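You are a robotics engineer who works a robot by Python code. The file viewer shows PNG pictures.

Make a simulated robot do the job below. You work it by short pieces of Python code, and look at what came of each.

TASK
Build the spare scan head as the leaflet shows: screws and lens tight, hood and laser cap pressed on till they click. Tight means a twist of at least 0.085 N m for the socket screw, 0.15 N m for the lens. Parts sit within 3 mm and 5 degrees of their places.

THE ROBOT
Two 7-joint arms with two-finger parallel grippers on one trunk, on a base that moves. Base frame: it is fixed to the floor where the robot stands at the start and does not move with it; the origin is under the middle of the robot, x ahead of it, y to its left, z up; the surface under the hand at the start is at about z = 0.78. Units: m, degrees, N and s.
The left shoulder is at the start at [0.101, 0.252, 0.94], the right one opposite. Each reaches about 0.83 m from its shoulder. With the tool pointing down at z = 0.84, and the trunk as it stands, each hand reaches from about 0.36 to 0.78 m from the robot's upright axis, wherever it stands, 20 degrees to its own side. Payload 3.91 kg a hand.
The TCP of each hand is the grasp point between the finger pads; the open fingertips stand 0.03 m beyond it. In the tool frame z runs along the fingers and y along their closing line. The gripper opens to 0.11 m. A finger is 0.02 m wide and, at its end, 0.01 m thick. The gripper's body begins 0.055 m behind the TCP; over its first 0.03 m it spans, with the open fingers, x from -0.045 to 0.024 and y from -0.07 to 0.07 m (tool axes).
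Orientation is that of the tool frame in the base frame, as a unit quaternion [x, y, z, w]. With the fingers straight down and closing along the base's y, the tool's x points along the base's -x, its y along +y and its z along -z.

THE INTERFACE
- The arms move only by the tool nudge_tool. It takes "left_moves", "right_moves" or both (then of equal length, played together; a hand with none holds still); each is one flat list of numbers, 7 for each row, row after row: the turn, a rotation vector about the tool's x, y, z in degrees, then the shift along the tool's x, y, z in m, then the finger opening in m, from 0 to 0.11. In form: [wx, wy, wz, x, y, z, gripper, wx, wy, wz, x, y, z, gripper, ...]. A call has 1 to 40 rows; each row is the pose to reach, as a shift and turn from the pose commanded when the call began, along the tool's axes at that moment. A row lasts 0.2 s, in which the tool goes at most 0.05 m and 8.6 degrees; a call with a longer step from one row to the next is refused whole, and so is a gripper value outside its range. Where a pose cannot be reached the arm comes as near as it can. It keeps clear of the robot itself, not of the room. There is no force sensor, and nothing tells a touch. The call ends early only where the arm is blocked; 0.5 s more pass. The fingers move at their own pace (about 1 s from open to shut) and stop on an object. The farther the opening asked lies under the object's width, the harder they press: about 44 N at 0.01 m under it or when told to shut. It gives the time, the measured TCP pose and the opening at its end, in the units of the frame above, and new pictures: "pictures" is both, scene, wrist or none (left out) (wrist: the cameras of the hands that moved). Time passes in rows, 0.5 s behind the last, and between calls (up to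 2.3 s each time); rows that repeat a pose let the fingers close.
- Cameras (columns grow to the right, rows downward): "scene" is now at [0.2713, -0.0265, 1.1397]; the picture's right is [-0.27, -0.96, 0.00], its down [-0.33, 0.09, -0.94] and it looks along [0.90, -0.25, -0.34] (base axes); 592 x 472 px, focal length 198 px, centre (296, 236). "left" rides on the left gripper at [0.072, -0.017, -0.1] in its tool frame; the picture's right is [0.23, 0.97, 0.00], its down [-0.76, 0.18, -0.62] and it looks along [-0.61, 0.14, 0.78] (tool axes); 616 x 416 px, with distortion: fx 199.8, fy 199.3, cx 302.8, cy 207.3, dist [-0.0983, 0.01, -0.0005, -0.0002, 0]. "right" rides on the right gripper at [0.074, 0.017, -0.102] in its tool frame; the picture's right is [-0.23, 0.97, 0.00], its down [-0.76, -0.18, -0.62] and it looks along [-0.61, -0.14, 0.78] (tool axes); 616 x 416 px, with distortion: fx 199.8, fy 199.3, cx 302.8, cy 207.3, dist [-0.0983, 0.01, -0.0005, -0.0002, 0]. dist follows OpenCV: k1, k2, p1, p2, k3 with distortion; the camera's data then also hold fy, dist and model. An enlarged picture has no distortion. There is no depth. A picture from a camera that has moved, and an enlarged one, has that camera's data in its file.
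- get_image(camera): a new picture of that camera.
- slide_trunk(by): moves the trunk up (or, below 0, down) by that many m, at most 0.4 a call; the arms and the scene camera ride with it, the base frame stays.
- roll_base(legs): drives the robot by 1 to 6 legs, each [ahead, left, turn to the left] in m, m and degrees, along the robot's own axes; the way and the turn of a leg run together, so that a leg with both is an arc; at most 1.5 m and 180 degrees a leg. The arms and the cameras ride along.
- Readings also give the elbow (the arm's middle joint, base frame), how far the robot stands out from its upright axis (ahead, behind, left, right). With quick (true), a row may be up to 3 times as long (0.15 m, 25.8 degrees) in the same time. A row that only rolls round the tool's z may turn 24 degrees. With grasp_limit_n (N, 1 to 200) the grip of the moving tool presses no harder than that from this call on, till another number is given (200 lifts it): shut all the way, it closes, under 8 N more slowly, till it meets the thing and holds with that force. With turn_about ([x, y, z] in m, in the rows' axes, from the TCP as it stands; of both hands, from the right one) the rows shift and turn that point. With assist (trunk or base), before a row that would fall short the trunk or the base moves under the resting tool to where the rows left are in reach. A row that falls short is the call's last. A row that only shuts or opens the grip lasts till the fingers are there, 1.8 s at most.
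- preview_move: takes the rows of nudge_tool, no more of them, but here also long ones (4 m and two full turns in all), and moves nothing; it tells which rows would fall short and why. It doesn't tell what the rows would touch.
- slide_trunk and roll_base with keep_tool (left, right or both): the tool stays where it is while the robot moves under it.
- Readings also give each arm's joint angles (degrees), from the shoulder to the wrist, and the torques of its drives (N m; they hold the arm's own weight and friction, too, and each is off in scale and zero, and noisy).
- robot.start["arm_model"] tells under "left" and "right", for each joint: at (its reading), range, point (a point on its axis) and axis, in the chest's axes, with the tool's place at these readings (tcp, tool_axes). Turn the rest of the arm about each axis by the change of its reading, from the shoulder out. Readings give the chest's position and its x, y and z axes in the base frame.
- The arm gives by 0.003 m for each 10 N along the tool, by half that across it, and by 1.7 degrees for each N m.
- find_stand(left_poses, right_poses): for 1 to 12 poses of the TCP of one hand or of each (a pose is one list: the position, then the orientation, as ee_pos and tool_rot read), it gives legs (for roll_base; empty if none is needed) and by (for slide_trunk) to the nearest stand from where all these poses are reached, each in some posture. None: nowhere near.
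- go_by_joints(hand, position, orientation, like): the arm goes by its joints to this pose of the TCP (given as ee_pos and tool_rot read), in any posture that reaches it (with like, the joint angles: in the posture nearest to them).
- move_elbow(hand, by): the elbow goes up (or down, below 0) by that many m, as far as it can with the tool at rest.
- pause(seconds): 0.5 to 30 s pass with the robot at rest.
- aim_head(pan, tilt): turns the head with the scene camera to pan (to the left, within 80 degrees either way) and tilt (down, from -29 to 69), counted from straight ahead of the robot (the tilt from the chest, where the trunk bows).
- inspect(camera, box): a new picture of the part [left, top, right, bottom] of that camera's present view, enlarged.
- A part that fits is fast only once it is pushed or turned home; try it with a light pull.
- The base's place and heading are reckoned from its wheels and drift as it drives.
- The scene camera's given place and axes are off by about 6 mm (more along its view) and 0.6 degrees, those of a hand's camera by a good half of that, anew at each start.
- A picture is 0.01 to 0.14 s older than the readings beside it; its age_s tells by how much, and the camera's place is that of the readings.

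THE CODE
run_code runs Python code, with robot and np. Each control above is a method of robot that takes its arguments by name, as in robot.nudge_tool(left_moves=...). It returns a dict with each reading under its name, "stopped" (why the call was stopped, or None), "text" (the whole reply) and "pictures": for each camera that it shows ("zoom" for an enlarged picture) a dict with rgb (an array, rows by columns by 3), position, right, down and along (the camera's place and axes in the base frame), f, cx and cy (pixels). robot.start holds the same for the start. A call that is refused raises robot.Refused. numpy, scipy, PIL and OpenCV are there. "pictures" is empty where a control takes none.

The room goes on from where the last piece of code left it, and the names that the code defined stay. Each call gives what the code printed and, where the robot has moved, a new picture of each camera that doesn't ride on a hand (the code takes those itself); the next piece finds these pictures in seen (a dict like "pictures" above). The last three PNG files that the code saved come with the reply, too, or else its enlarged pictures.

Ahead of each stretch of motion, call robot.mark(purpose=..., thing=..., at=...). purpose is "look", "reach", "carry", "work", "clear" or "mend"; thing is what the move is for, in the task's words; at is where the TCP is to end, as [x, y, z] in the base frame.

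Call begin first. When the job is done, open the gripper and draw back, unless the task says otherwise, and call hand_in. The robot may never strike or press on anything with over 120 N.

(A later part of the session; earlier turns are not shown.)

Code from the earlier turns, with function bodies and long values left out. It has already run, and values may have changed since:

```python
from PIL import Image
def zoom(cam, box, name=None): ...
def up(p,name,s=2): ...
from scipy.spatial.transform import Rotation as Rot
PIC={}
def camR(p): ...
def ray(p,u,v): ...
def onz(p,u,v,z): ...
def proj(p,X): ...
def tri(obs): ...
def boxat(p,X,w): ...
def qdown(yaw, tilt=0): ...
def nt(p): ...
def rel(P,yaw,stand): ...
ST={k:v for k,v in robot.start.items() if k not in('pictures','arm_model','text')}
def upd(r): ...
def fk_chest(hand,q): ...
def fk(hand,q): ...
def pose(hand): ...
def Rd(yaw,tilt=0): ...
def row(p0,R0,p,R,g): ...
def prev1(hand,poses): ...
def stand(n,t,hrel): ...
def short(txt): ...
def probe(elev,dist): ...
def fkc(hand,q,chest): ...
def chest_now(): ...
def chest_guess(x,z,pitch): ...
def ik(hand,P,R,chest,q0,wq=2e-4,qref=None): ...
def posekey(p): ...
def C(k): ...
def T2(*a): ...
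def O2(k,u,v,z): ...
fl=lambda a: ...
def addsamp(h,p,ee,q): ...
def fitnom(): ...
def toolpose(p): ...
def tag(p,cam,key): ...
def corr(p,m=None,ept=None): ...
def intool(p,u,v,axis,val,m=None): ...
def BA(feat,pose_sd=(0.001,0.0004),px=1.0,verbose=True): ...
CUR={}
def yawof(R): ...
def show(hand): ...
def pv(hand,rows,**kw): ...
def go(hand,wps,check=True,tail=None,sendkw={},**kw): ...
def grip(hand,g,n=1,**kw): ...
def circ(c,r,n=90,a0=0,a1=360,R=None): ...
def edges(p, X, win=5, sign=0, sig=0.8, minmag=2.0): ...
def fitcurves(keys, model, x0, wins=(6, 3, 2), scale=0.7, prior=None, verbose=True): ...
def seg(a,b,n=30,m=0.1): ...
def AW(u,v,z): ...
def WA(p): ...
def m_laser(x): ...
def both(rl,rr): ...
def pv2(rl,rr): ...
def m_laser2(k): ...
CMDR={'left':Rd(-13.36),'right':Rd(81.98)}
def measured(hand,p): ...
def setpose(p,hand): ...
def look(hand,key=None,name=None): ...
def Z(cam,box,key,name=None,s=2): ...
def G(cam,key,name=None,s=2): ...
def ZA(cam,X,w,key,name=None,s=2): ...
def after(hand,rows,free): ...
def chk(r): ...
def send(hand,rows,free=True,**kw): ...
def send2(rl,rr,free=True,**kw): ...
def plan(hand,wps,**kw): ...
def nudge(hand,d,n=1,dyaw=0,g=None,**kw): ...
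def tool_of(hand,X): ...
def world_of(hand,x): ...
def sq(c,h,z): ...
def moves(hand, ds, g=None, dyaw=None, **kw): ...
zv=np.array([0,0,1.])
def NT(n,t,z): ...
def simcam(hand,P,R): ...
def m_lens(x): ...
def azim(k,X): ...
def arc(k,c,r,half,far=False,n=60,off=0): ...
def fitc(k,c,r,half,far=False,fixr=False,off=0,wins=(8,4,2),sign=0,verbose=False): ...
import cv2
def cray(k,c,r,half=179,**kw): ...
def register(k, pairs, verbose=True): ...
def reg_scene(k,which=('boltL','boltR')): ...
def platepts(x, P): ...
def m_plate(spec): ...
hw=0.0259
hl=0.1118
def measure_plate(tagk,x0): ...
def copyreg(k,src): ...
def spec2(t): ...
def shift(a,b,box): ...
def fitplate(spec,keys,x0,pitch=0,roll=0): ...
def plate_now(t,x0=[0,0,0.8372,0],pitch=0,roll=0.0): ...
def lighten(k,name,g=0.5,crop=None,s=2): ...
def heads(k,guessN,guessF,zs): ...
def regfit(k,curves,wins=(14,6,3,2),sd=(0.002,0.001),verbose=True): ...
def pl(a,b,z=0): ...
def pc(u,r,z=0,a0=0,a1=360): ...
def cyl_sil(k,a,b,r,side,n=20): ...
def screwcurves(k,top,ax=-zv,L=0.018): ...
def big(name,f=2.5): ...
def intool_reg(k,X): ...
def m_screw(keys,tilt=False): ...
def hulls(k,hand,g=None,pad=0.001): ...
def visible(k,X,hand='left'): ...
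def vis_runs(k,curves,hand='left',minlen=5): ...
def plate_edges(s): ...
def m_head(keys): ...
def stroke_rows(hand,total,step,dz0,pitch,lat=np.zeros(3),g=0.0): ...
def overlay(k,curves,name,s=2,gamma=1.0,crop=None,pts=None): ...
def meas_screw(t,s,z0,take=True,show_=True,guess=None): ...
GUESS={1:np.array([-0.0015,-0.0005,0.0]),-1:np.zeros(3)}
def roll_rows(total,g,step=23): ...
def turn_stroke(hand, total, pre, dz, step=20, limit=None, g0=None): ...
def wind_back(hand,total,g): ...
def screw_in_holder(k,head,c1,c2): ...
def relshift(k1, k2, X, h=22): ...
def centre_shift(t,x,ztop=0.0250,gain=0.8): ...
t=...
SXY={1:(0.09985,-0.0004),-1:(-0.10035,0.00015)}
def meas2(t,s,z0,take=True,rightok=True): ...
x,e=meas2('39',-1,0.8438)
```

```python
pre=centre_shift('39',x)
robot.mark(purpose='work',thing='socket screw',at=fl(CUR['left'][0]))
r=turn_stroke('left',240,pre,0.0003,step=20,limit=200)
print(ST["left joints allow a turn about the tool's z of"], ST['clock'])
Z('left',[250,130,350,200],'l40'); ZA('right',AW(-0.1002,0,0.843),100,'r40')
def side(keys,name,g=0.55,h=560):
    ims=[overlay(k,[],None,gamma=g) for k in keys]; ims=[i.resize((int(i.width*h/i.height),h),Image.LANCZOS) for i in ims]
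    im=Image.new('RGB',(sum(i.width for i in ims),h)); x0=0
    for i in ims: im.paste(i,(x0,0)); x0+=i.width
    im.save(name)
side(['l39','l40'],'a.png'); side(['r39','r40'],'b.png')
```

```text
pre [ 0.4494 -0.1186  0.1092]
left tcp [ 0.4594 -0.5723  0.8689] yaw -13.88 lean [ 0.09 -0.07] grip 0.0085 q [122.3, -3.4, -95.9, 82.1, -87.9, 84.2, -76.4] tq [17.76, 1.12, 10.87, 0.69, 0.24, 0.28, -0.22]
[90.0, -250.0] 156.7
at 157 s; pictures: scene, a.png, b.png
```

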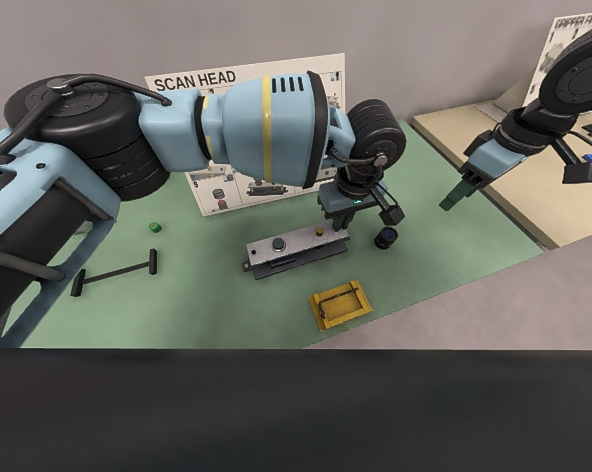

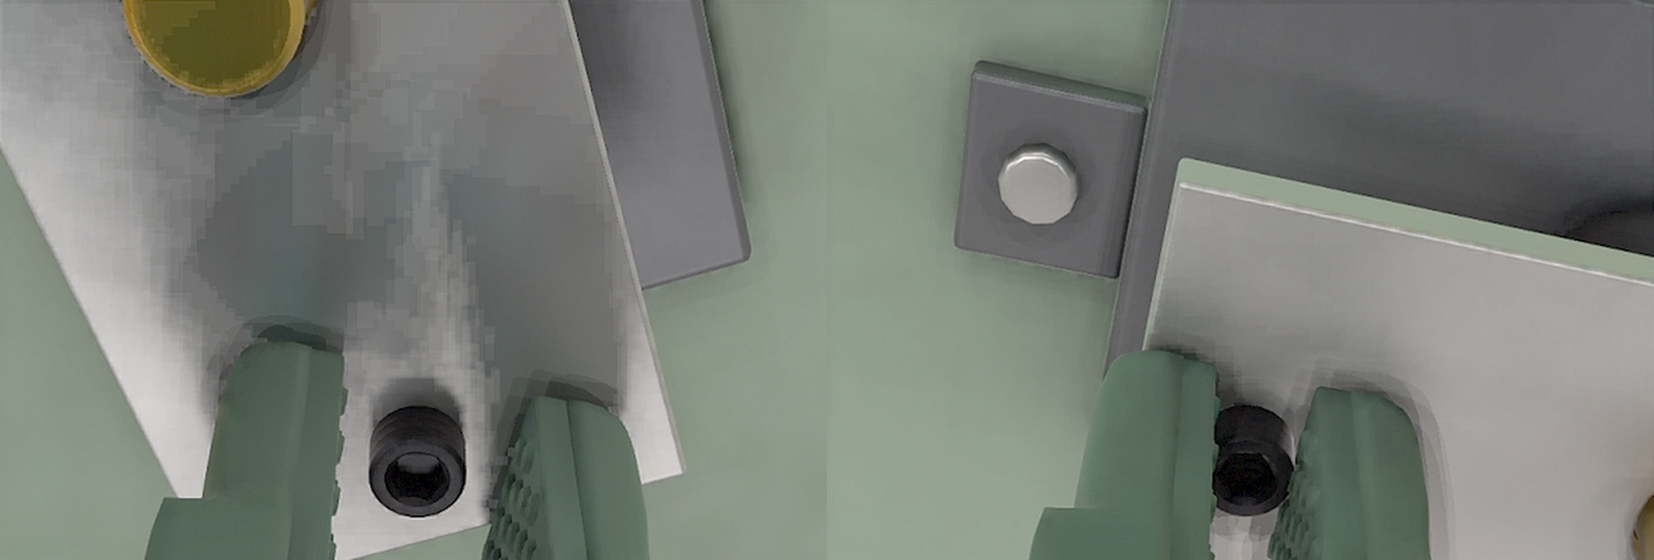

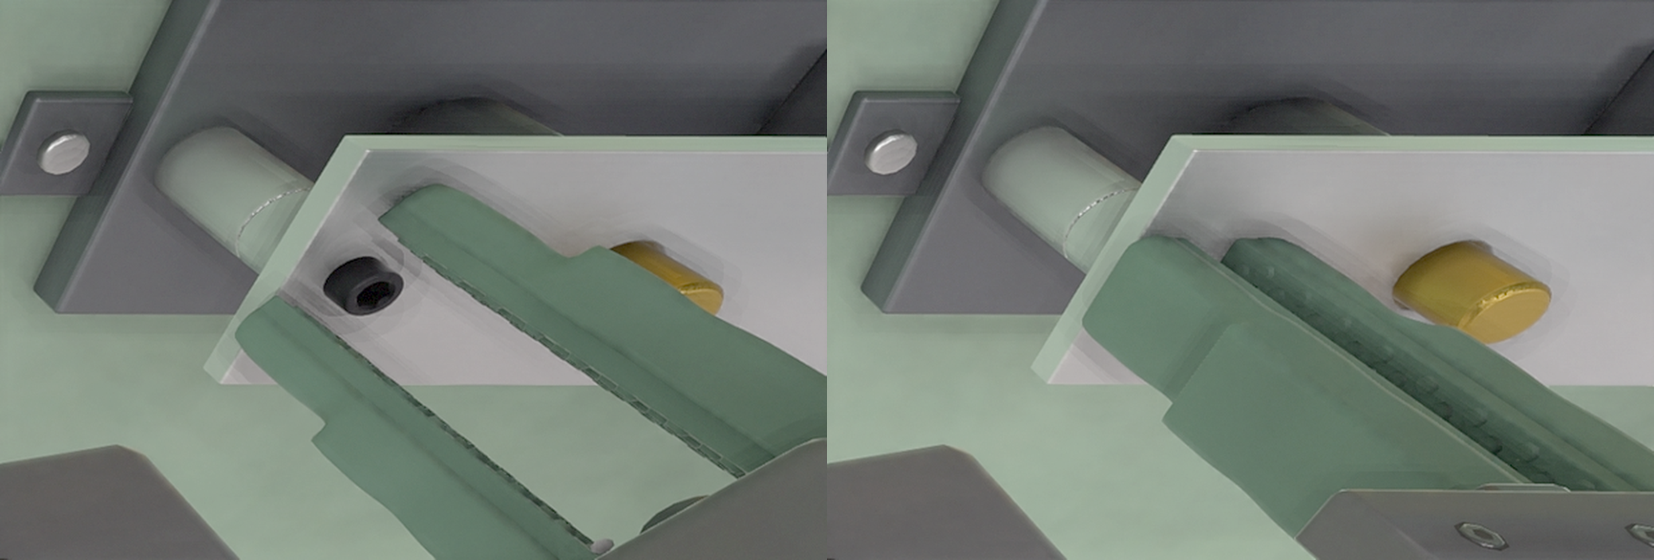

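```python
rows=roll_rows(84,0.0,16); rows[:,5]=0.0001*rows[:,2]/84
print(pv('left',rows))
r=send('left',rows,free=False); show('left')
Z('left',[250,130,350,200],'l41')
def crop3(keys,name,box=(430,420,730,700),g=0.45):
    ims=[overlay(k,[],None,gamma=g).crop(box).resize((600,560),Image.LANCZOS) for k in keys]
    im=Image.new('RGB',(600*len(ims),560))
    for i,q in enumerate(ims): im.paste(q,(600*i,0))
    im.save(name)
print(PIC['l41']['rgb'].shape)
crop3(['l39','l40','l41'],'a.png',box=(470,540,770,820))
```

```text
every row is in reach
left tcp [ 0.4599 -0.5733  0.8685] yaw -97.72 lean [-0.05  0.02] grip 0.0081 q [121.9, -3.6, -95.2, 81.7, -88.2, 84.9, -160.4] tq [18.27, 2.13, 10.66, 1.15, 0.03, 0.22, -0.34]
(417, 616, 3)
at 158 s; pictures: scene, a.png
```

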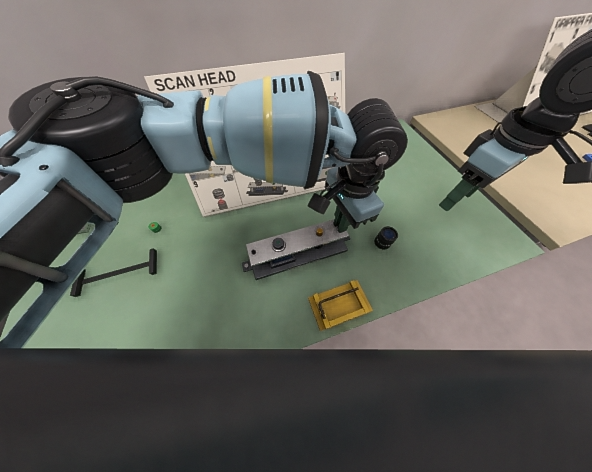

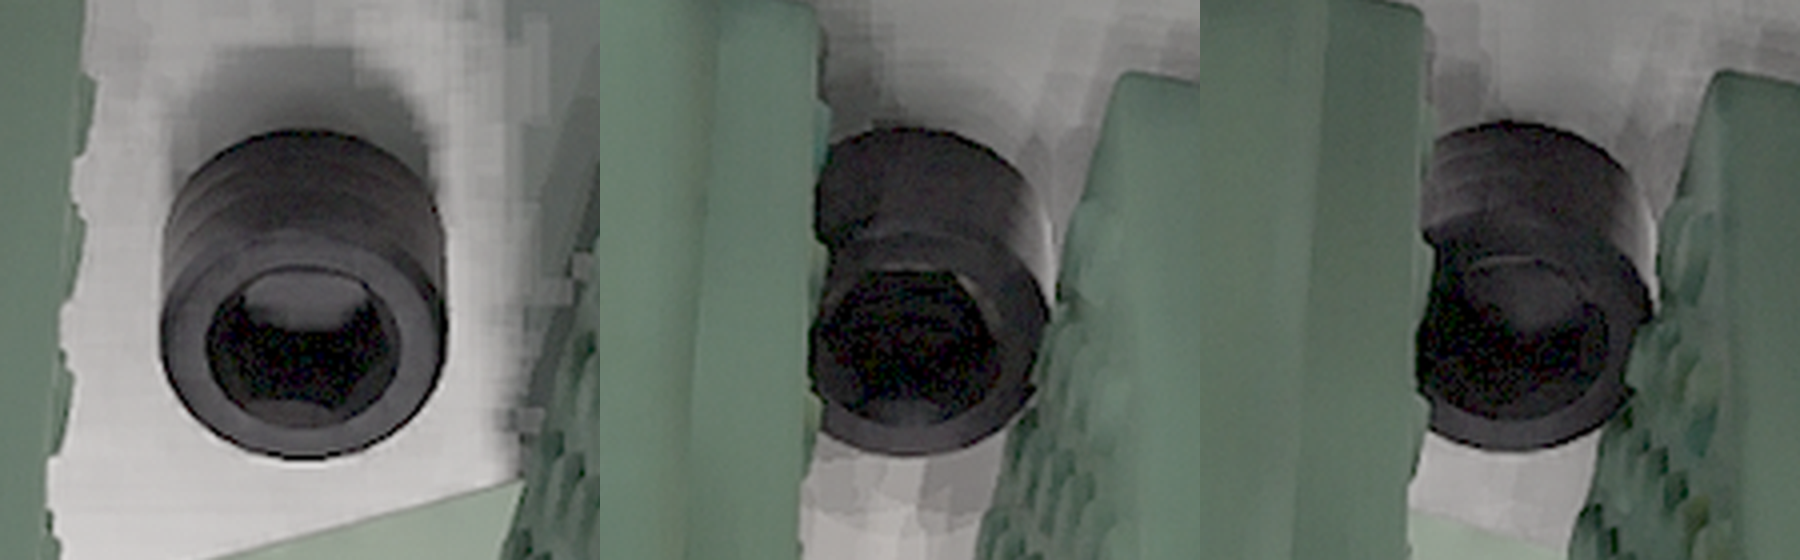

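```python
r=robot.get_image(camera='left'); print([k for k in r.keys()])
def tq(hand,n=3):
    T=[]
    for i in range(n):
        upd(robot.pause(seconds=0.5)); T.append(ST[hand+'_joint torques'][6])
    print(hand,'tq7',T,np.mean(T).round(3)); return T
tq('left',3)
```

```text
['stopped', 'text', 'taken', 'pictures']
left tq7 [-0.27, -0.16, -0.13] -0.187
at 160 s; pictures: scene
```

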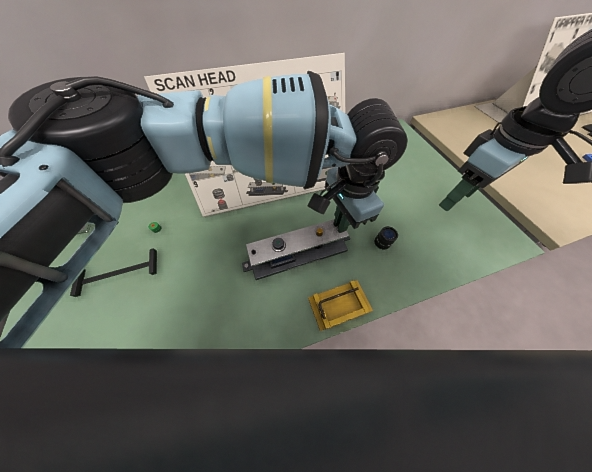

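```python
print(ST["left joints allow a turn about the tool's z of"])
rows=np.array([[0,0,5.0,0,0,0,0.0]])
print(pv('left',rows))
r=send('left',rows,free=False); show('left')
Z('left',[250,130,350,200],'l42')
crop3(['l39','l41','l42'],'a.png',box=(470,540,770,820),g=0.4)
```

```text
[10.0, -330.0]
every row is in reach
left tcp [ 0.4603 -0.5726  0.8689] yaw -102.82 lean [-0.19 -0.1 ] grip 0.0084 q [121.8, -3.4, -95.1, 82.0, -88.3, 84.8, -165.4] tq [17.83, 2.81, 10.26, 1.31, 0.04, 0.63, -0.36]
at 160 s; pictures: scene, a.png
```

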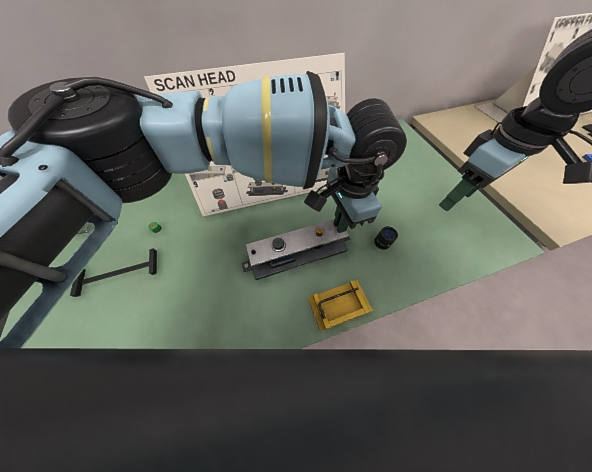

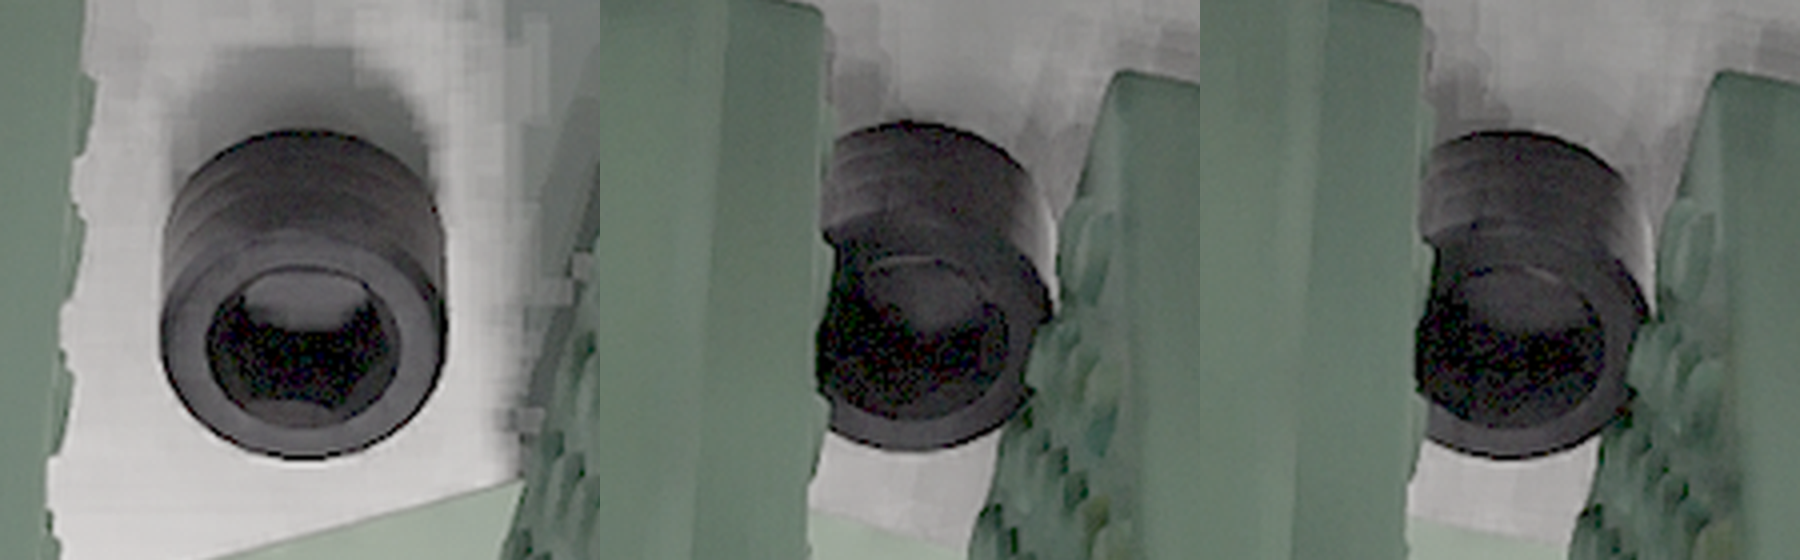

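```python
robot.mark(purpose='clear',thing='socket screw',at=fl(CUR['left'][0]))
grip('left',0.020)
e=CUR['left'][0]; y0=yawof(CMDR['left']); print(y0,SXY)
tg=AW(*SXY[1],0.8715)
robot.mark(purpose='reach',thing='socket screw',at=fl(tg))
rows=plan('left',[(np.r_[e[:2],0.899],y0+50,None),(np.r_[tg[:2],0.899],y0+270,0.022),(tg,222,None)],w=8.45,rad=0.012)
print(len(rows),np.abs(np.diff(np.r_[0,rows[:,2]])).max()); t=pv('left',rows); print(t)
if 'every row' in t:
    r=send('left',rows); show('left'); print(ST["left joints allow a turn about the tool's z of"])
    x,e=meas2('43',1,0.8439)
    ZA('right',AW(-0.1002,0,0.843),100,'r43b'); overlay('r43b',[],'b.png',gamma=0.6)
```

```text
left tcp [ 0.4606 -0.5722  0.8686] yaw -102.90 lean [-0.19 -0.1 ] grip 0.0202 q [121.8, -3.4, -95.1, 82.0, -88.3, 84.8, -165.5] tq [18.37, 2.11, 10.66, 1.06, 0.19, 0.2, -0.29]
-103.0186056811785 {1: (0.09985, -0.0004), -1: (-0.10035, 0.00015)}
40 8.333810909533042
every row is in reach
left tcp [ 0.5043 -0.3791  0.8718] yaw -138.09 lean [ 0.13 -0.22] grip 0.0212 q [135.5, 28.0, -108.5, 122.9, -85.7, 73.4, 166.4] tq [15.78, 1.49, 10.06, 0.82, 0.2, 0.24, -0.23]
[330.0, -20.0]
head z 844.05 gap 0.85 tool [ 1.82 -0.39 28.28] tcp [ 98.23  -1.2  872.34] yaw -138.08
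at 169 s; pictures: scene, a.png, b.png
```

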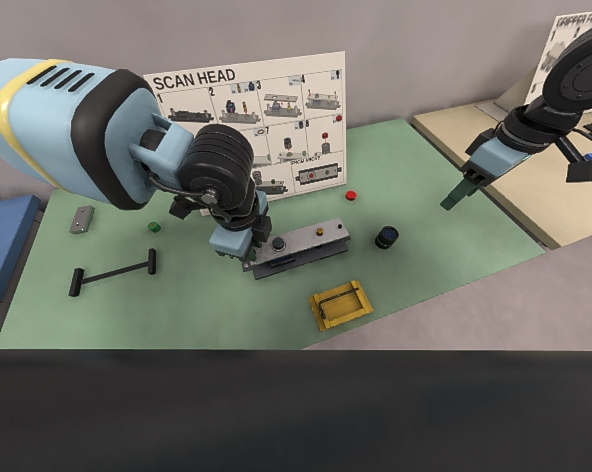

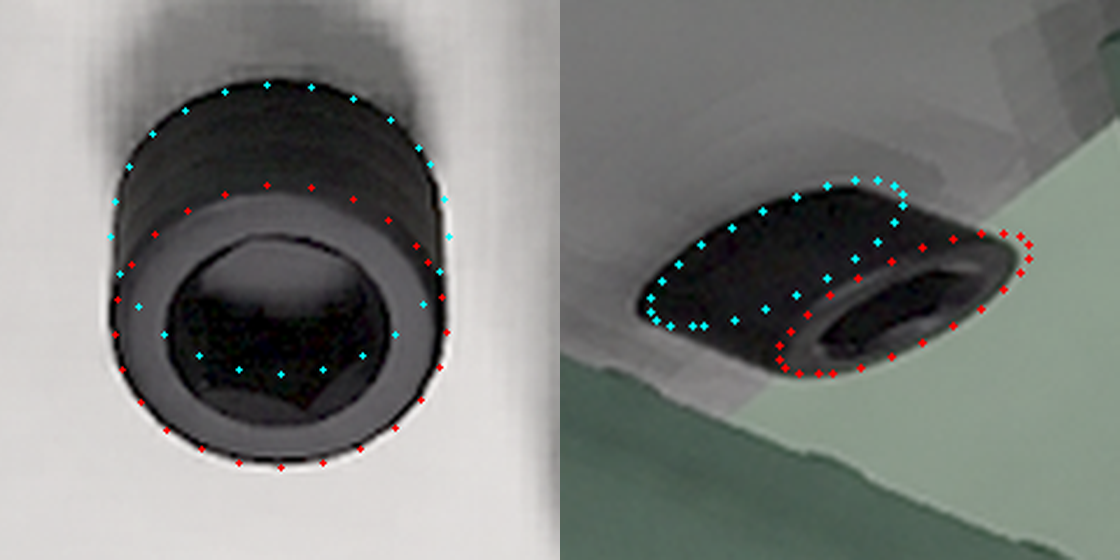

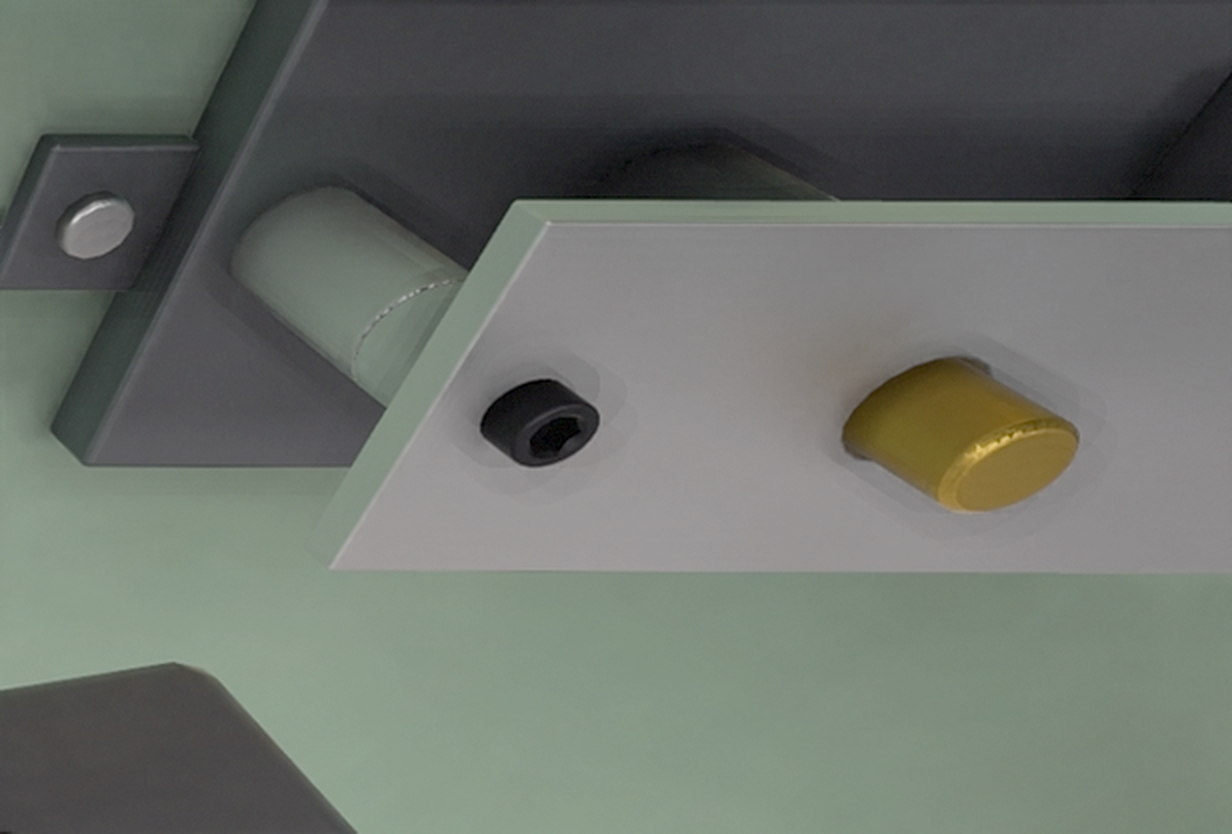

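```python
TT=[]
for i in range(8):
    upd(robot.pause(seconds=0.5)); TT.append(ST['left_joint torques']+ST['right_joint torques'])
TT=np.array(TT); print(TT[:,6],TT[:,13]); print(TT.mean(0).round(3)); print(TT.std(0,ddof=1).round(3))
```

```text
[-0.23 -0.18 -0.19 -0.19 -0.2  -0.21 -0.2  -0.19] [0.05 0.06 0.04 0.06 0.06 0.05 0.04 0.06]
[15.905  1.461  9.889  0.456  0.196  0.23  -0.199 10.484 -0.991  7.379 -1.741  0.046  0.152  0.052]
[0.176 0.326 0.091 0.118 0.021 0.019 0.016 0.131 0.196 0.128 0.116 0.023 0.029 0.009]
at 174 s; pictures: scene
```

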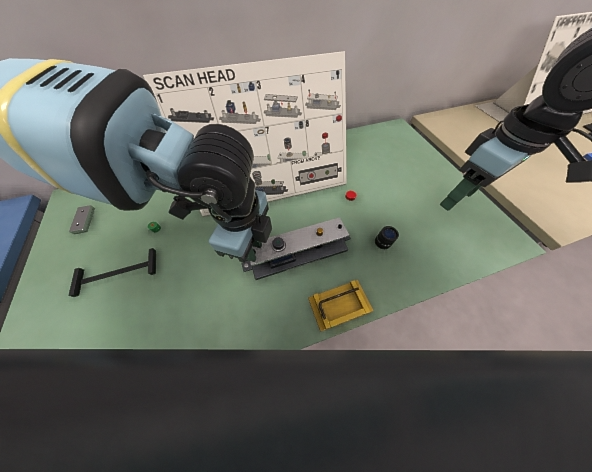

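```python
pre=centre_shift('43',x,gain=0.85)
robot.mark(purpose='work',thing='socket screw',at=fl(AW(*SXY[1],0.869)))
r=turn_stroke('left',200,pre,0.0003,step=20,limit=200)
r=send('left',np.array([[0,0,5.0,0,0,0,0.0]]),free=False); show('left')
Z('left',[250,130,350,200],'l44'); ZA('right',AW(0.1002,0,0.843),100,'r44')
crop3(['l43','l44'],'a.png',box=(470,520,770,800),g=0.4); overlay('r44',[],'b.png',gamma=0.6)
print(ST["left joints allow a turn about the tool's z of"])
```

```text
pre [ 1.5454 -0.0735  2.7915]
left tcp [ 0.5056 -0.3781  0.8683] yaw 22.10 lean [0.18 0.  ] grip 0.0083 q [130.8, 29.1, -105.2, 122.8, -88.4, 76.7, -33.5] tq [15.35, 1.63, 10.03, 1.29, 0.2, 0.35, -0.28]
left tcp [ 0.5053 -0.3781  0.8682] yaw 17.10 lean [ 0.08 -0.04] grip 0.0083 q [130.6, 29.1, -105.0, 122.8, -88.5, 76.8, -38.4] tq [15.7, 1.67, 10.33, 0.75, 0.2, 0.25, -0.36]
[130.0, -210.0]
at 177 s; pictures: scene, a.png, b.png
```

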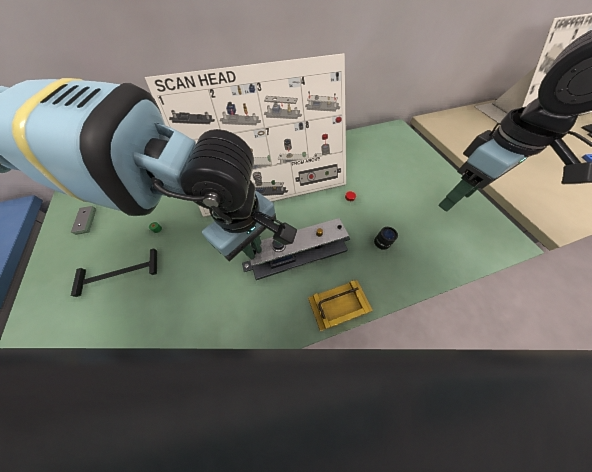

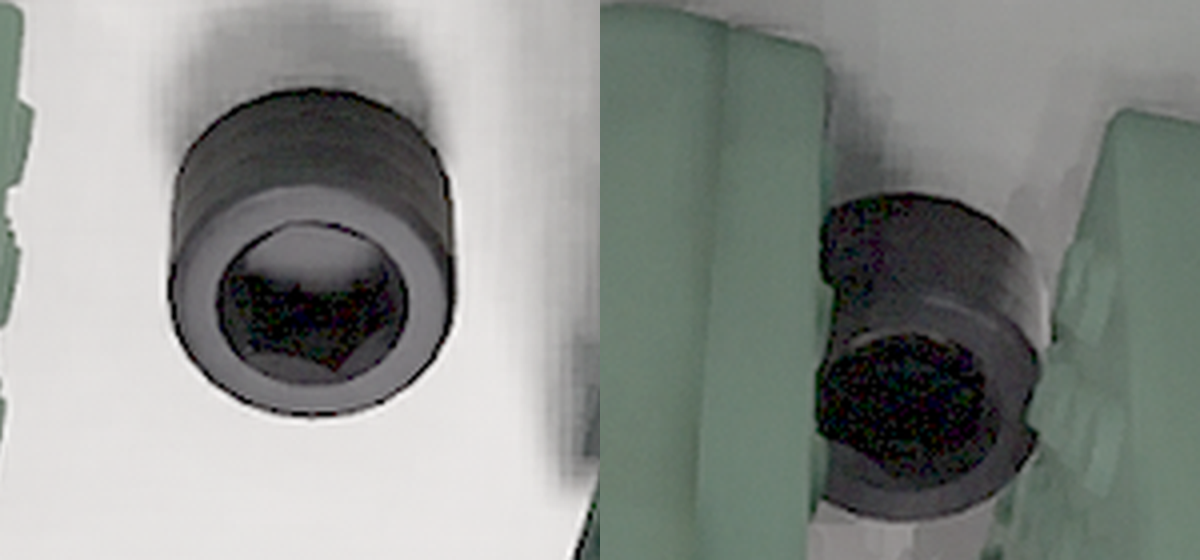

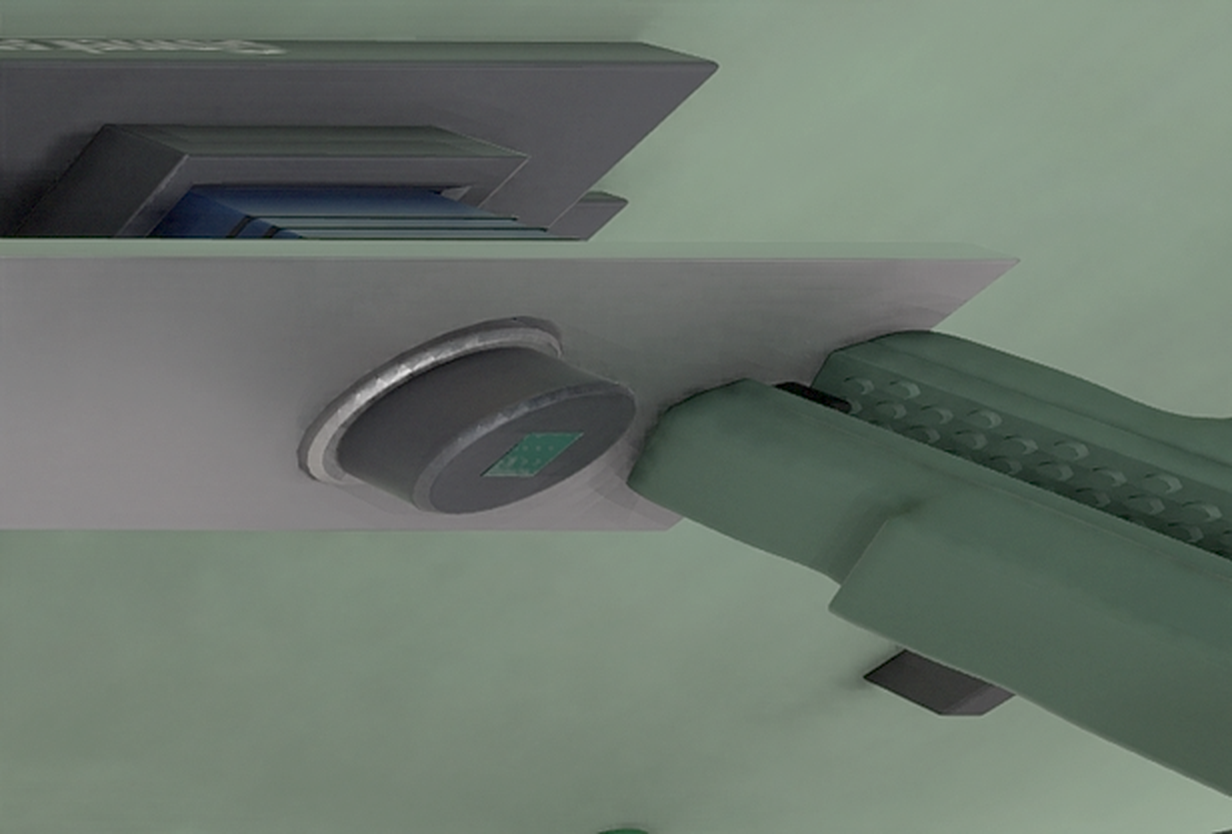

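```python
def avgz(cam,box,key,n=10):
    A=[]
    for i in range(n):
        Z(cam,box,key); A.append(PIC[key]['rgb'].astype(float))
    PIC[key]['avg']=np.mean(A,0); print('noise',np.std(A,0).mean().round(2)); return PIC[key]['avg']
def hexview(keys,name,top=70,c=None,w=130):
    im=Image.new('RGB',(560*len(keys),560))
    for i,k in enumerate(keys):
        a=PIC[k].get('avg',PIC[k]['rgb'].astype(float)); a=cv2.GaussianBlur(a,(0,0),0.7)
        cc=(310,345) if c is None else c[i]
        a=a[cc[1]-w//2:cc[1]+w//2,cc[0]-w//2:cc[0]+w//2]
        a=(255*np.clip(a/top,0,1)**0.7).astype(np.uint8); im.paste(Image.fromarray(a).resize((560,560),Image.BICUBIC),(560*i,0))
    im.save(name)
avgz('left',[250,130,350,200],'l44')
hexview(['l43','l44','l40','l42'],'a.png',top=50,c=[(312,325),(312,350),(312,345),(312,345)])
```

```text
noise 2.27
at 177 s; pictures: none, as the robot has not moved
```

View a.png

```text
The path a.png is not an absolute path, it should start with `/`. Maybe you meant /a.png?
```

```python
import os; print(os.getcwd())
hexview(['l43','l44'],'c.png',top=50,c=[(312,325),(312,350)])
hexview(['l39','l40','l42'],'d.png',top=50,c=[(312,345),(312,345),(312,345)])
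```

```text
/workdir/runs/start0
at 177 s; pictures: c.png, d.png
```

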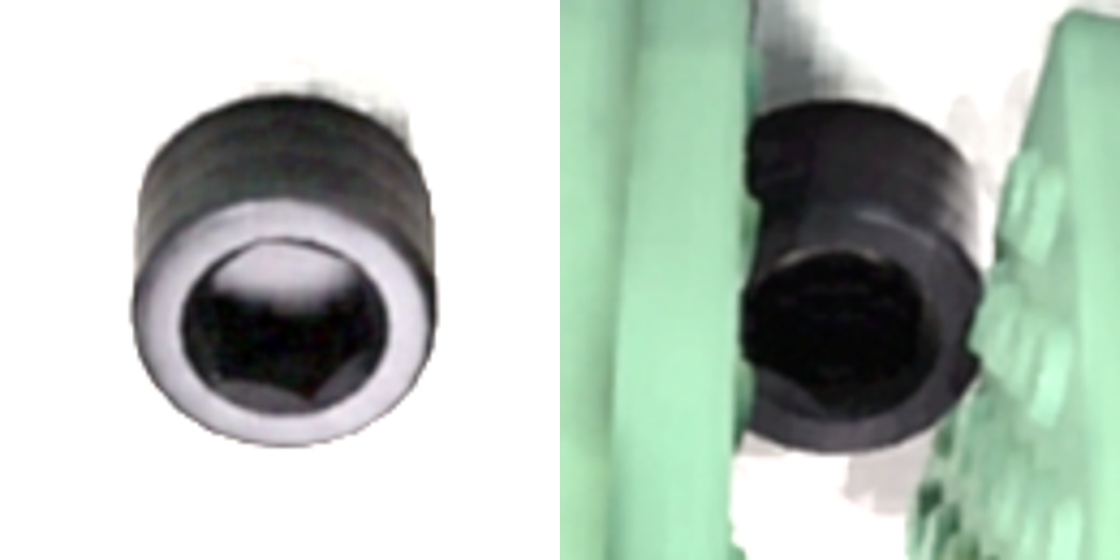

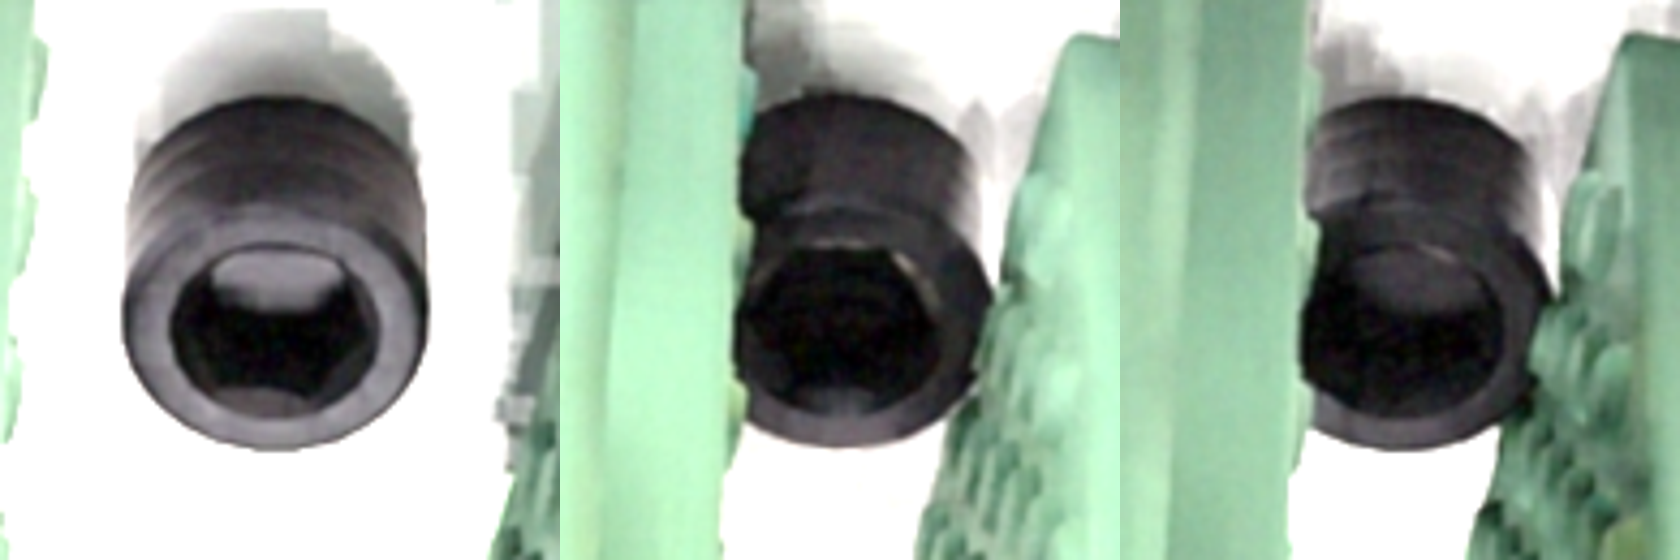

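```python
rows=roll_rows(40,0.0,14)
r=send('left',rows,free=False); show('left')
avgz('left',[250,130,350,200],'l45')
hexview(['l44','l45'],'c.png',top=45,c=[(312,350),(312,350)])
```

```text
left tcp [ 0.505  -0.3781  0.8688] yaw -23.08 lean [-0.03  0.22] grip 0.0087 q [130.5, 29.2, -104.3, 122.7, -88.1, 77.6, -78.7] tq [15.72, 2.01, 10.85, -0.09, -0.24, 0.09, -0.24]
noise 4.35
at 178 s; pictures: scene, c.png
```

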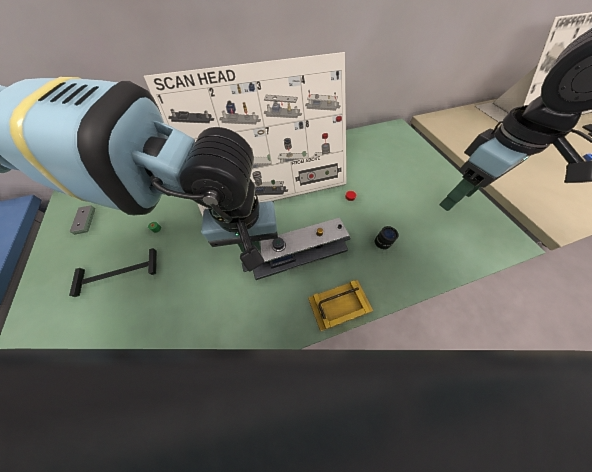

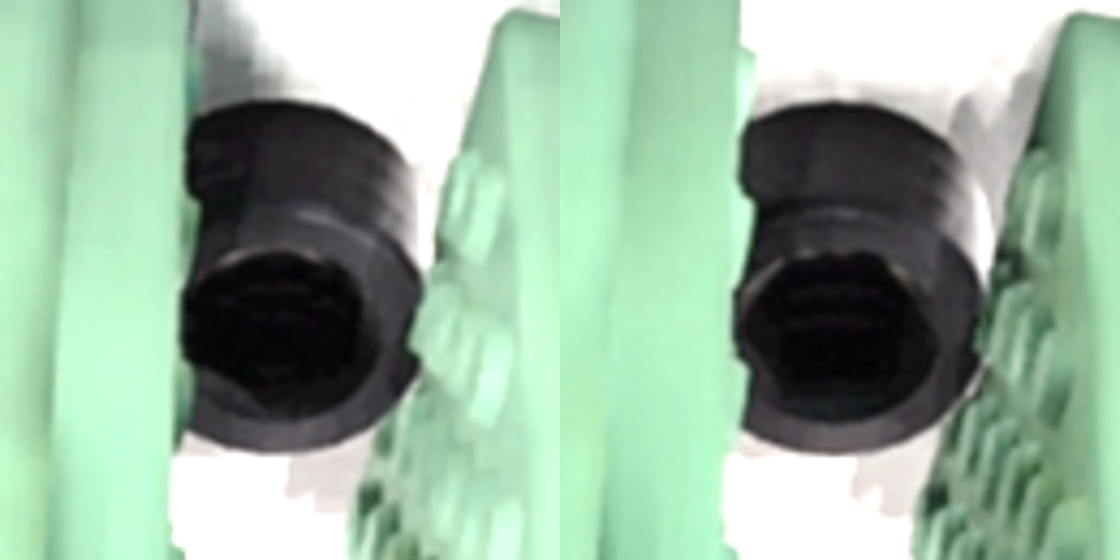

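```python
q0=np.array(ST['left_joint angles']); t0=np.array(ST['left_joint torques']); e0=CUR['left'][0].copy(); ee0=np.array(ST['left_ee_pos'])
robot.mark(purpose='work',thing='socket screw',at=fl(e0))
r=send('left',np.array([[0,0,0,0,0,-z,0.0] for z in (0.002,0.005,0.008)]),free=False); show('left')
t1=np.array(ST['left_joint torques']); print(t1-t0, (CUR['left'][0]-e0)*1000, (np.array(ST['left_ee_pos'])-ee0)*1000)
Z('left',[250,130,350,200],'l46')
hexview(['l45','l46'],'c.png',top=70,c=[(312,340),(312,340)],w=150)
```

```text
left tcp [ 0.505  -0.3781  0.8689] yaw -23.01 lean [-0.07  0.17] grip 0.0087 q [130.7, 29.1, -104.9, 122.9, -88.2, 77.0, -78.5] tq [22.6, 2.77, 16.54, 1.44, 0.57, 0.57, -0.11]
[6.88 0.76 5.69 1.53 0.81 0.48 0.13] [-0.002   0.0211  0.0595] [0.  0.  0.1]
at 179 s; pictures: scene, c.png
```

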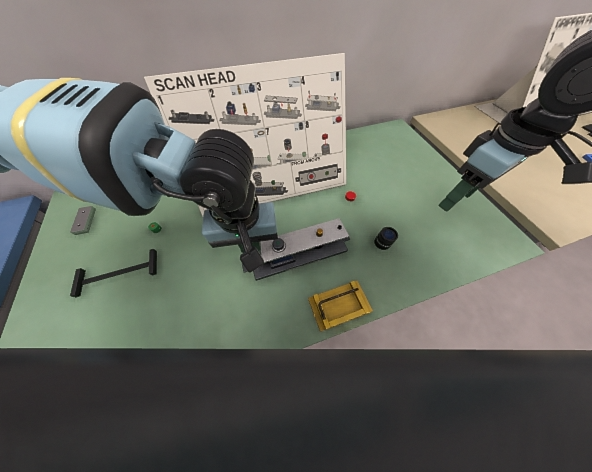

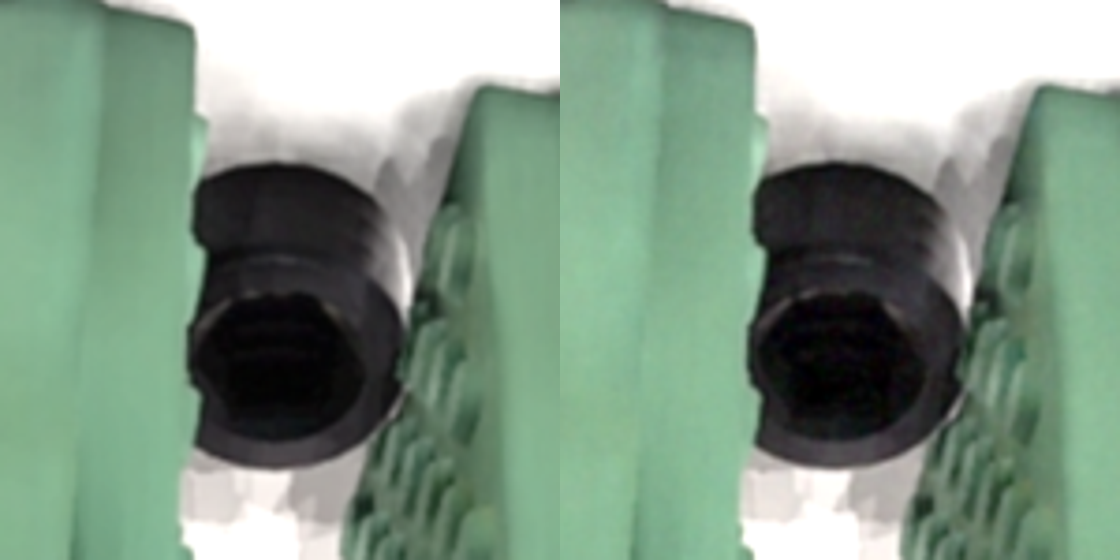

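```python
def jac(hand,q):
    p0,R0,_=fk(hand,q); J=np.zeros((6,7))
    for i in range(7):
        d=np.array(q,float); d[i]+=0.01; p,R,_=fk(hand,d); J[:3,i]=(p-p0)/np.radians(0.01); J[3:,i]=Rot.from_matrix(R@R0.T).as_rotvec()/np.radians(0.01)
    return J
def force(hand,dt,q=None):
    J=jac(hand,ST[hand+'_joint angles'] if q is None else q); w=1/np.array([0.5,0.6,0.4,0.5,0.3,0.3,0.2])
    return np.linalg.lstsq(J[:3].T*w[:,None],np.array(dt)*w,rcond=None)[0]
print('force by the hand',force('left',t1-t0), 'Jz',jac('left',q0)[2].round(3))
rows=[[0,0,0,0,0,0.004,0.0],[0,0,0,0,0,0.008,0.0]]+[[0,0,a,0,0,0.008,0.0] for a in (0.8,1.5,2.0,2.3,2.5,2.6)]
r=send('left',np.array(rows),free=False); show('left'); tq('left',2)
```

```text
force by the hand [-2.2696  5.3499 23.826 ] Jz [ 0.32   0.027  0.297 -0.016  0.     0.    -0.   ]
left tcp [ 0.5056 -0.3777  0.8682] yaw -25.52 lean [-0.06  0.17] grip 0.0086 q [130.4, 29.2, -104.7, 122.6, -88.3, 77.2, -81.2] tq [16.67, 1.53, 11.39, 0.65, -0.15, -0.25, -0.27]
left tq7 [-0.2, -0.22] -0.21
at 182 s; pictures: scene
```

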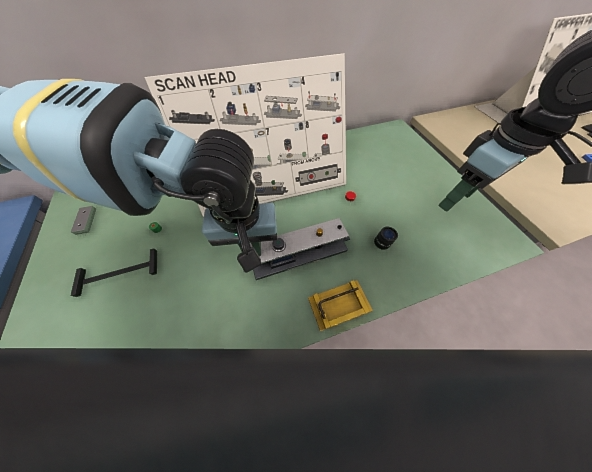

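```python
capP=np.array([0.7314,-0.1969,0.7973])
ZA('scene',capP,40,'s47'); overlay('s47',[circ(capP,0.011,40)[::2],circ(np.r_[capP[:2],0.78],0.011,40)[::2]],'a.png',gamma=0.7)
overlay('l12cap',[],'b.png',gamma=0.7)
print([k for k in PIC if not (k[0] in 'lr' and k[1:3].isdigit())]); print(sorted(os.listdir('.')))
```

```text
['s_base', 'r_base', 'l_base', 's_left', 'l_left', 'r_left', 's_screws', 's_ring', 'l_hood', 'l_floor', 'r_floor', 's_gap', 'l_f0a', 'l_f0b', 'r_f0a', 'r_f0b', 'S2', 'L2', 'R2', 's2_base', 'r2_base', 'l2_base', 'S0', 'L0', 'R0', 'S3', 'L3', 'R3', 'r3_plate', 'r3_scr', 'l3_plate', 'l3_hood', 's3_plate', 's3_base', 's3_hood', 'S4', 'L4', 'R4', 's4_base', 'r4_base', 'l4_base', 'r4_cam', 'l4_laser', 'l4_plate', 's4_plate', 'r4_lens', 's4_lens', 'left_last', 'right_last', 'l5_laser', 'r5_cam', 'R5', 's5_cam', 'r5b_cam', 'l6_laser', 'r6_cam', 'l7_laser', 'r7_cam', 'r8_pock', '_tmp', 's8_pock', 'L8', 'r8b', 's9', 's10', 's10b', 'L12', 's12', 'L13', 'L14', 's14', 's15', 's16', 's16b', 's17', 's18', 's21', 's22', 's30', 's47']
['.link', '.mark', '.new', '.shown', '_t.png', 'a.png', 'b.png', 'c.png', 'd.png', 'now.json', 'pics', 'printed.txt']
at 182 s; pictures: a.png, b.png
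```

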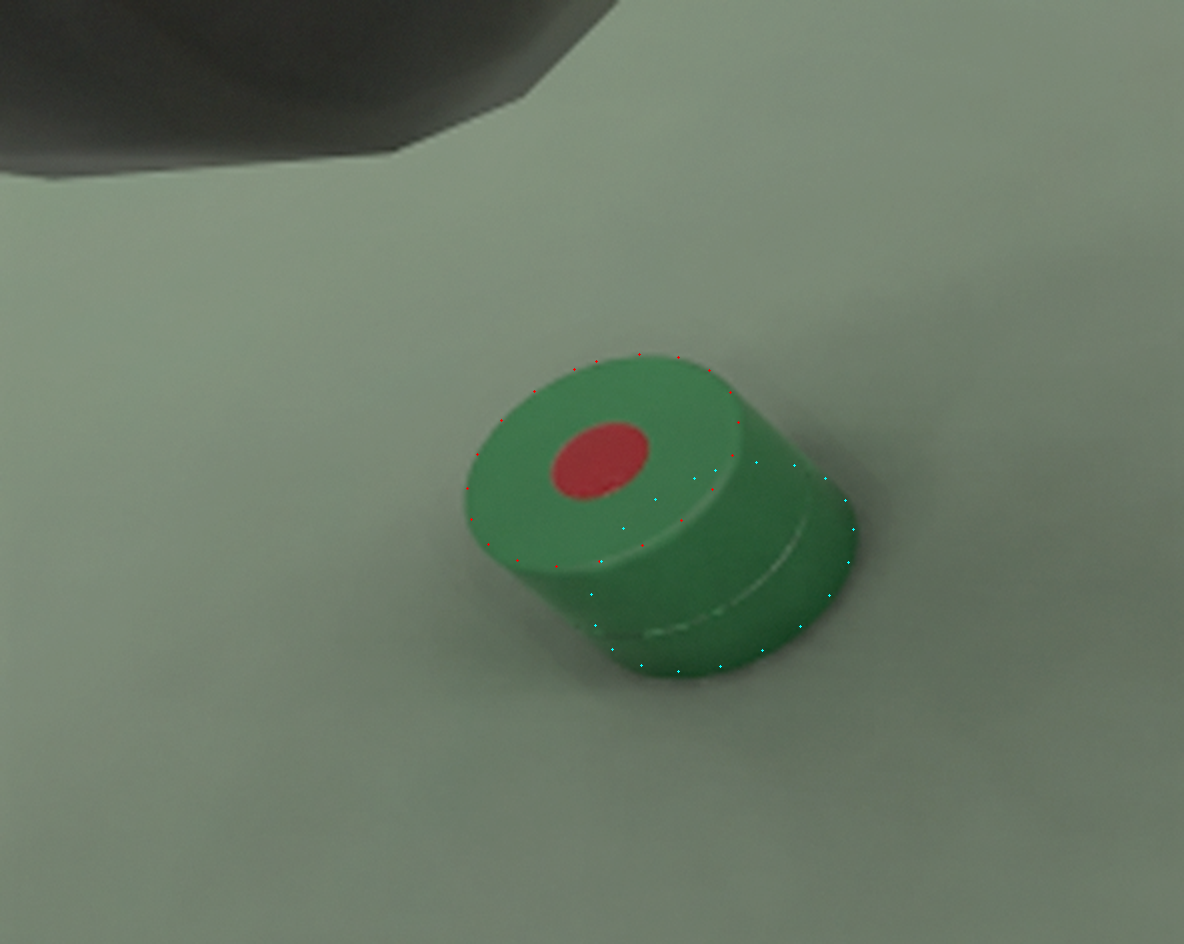

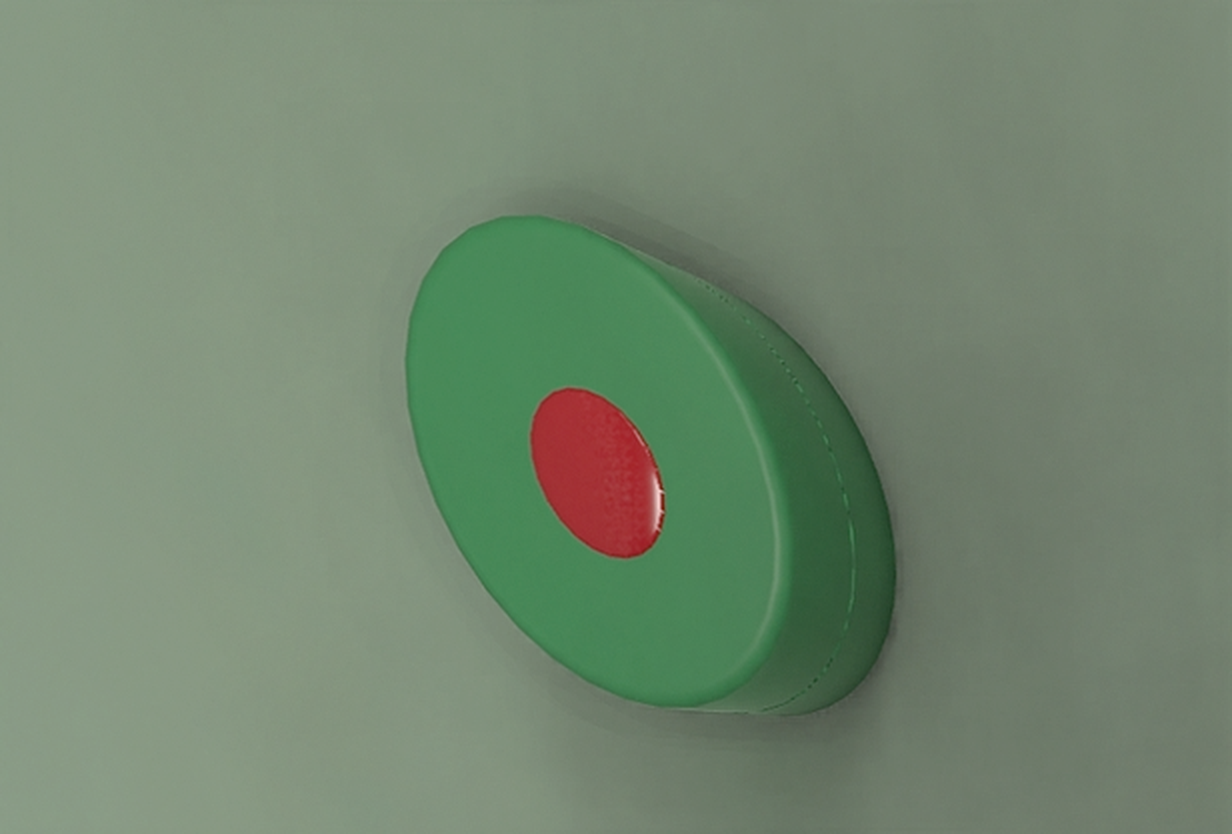

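```python
print(nt(capP))
robot.mark(purpose='clear',thing='socket screw',at=fl(CUR['left'][0]))
e=CUR['left'][0]; y0=yawof(CMDR['left'])
tg=np.r_[capP[:2],0.836]
rows=plan('left',[(np.r_[e[:2],0.905],y0,0.026,0.025),(np.r_[capP[:2],0.885],15,0.042),(tg,20,None,0.025)],rad=0.03)
rows=np.vstack([[0,0,0,0,0,0,0.020],rows]); rows[1:,6]=np.maximum(rows[1:,6],0.020)
t=pv('left',rows); print(len(rows),t)
if 'every row' in t:
    robot.mark(purpose='reach',thing='laser cap',at=fl(np.r_[capP[:2],0.815]))
    r=send('left',rows); show('left')
    Z('left',[215,105,395,240],'l48'); overlay('l48',[circ(capP,0.011,40)[::2]],'a.png',gamma=0.7)
    ZA('right',AW(0.1002,0,0.843),100,'r48'); overlay('r48',[],'b.png',gamma=0.6)
```

```text
[ 0.7572 -0.0207]
13 every row is in reach
left tcp [ 0.7319 -0.1977  0.8352] yaw 20.03 lean [-0.08  0.13] grip 0.0415 q [132.0, 63.4, -112.9, 106.2, -89.0, 76.0, -86.2] tq [13.9, -1.11, 10.74, 0.92, 0.2, 0.21, -0.21]
at 185 s; pictures: scene, a.png, b.png
```

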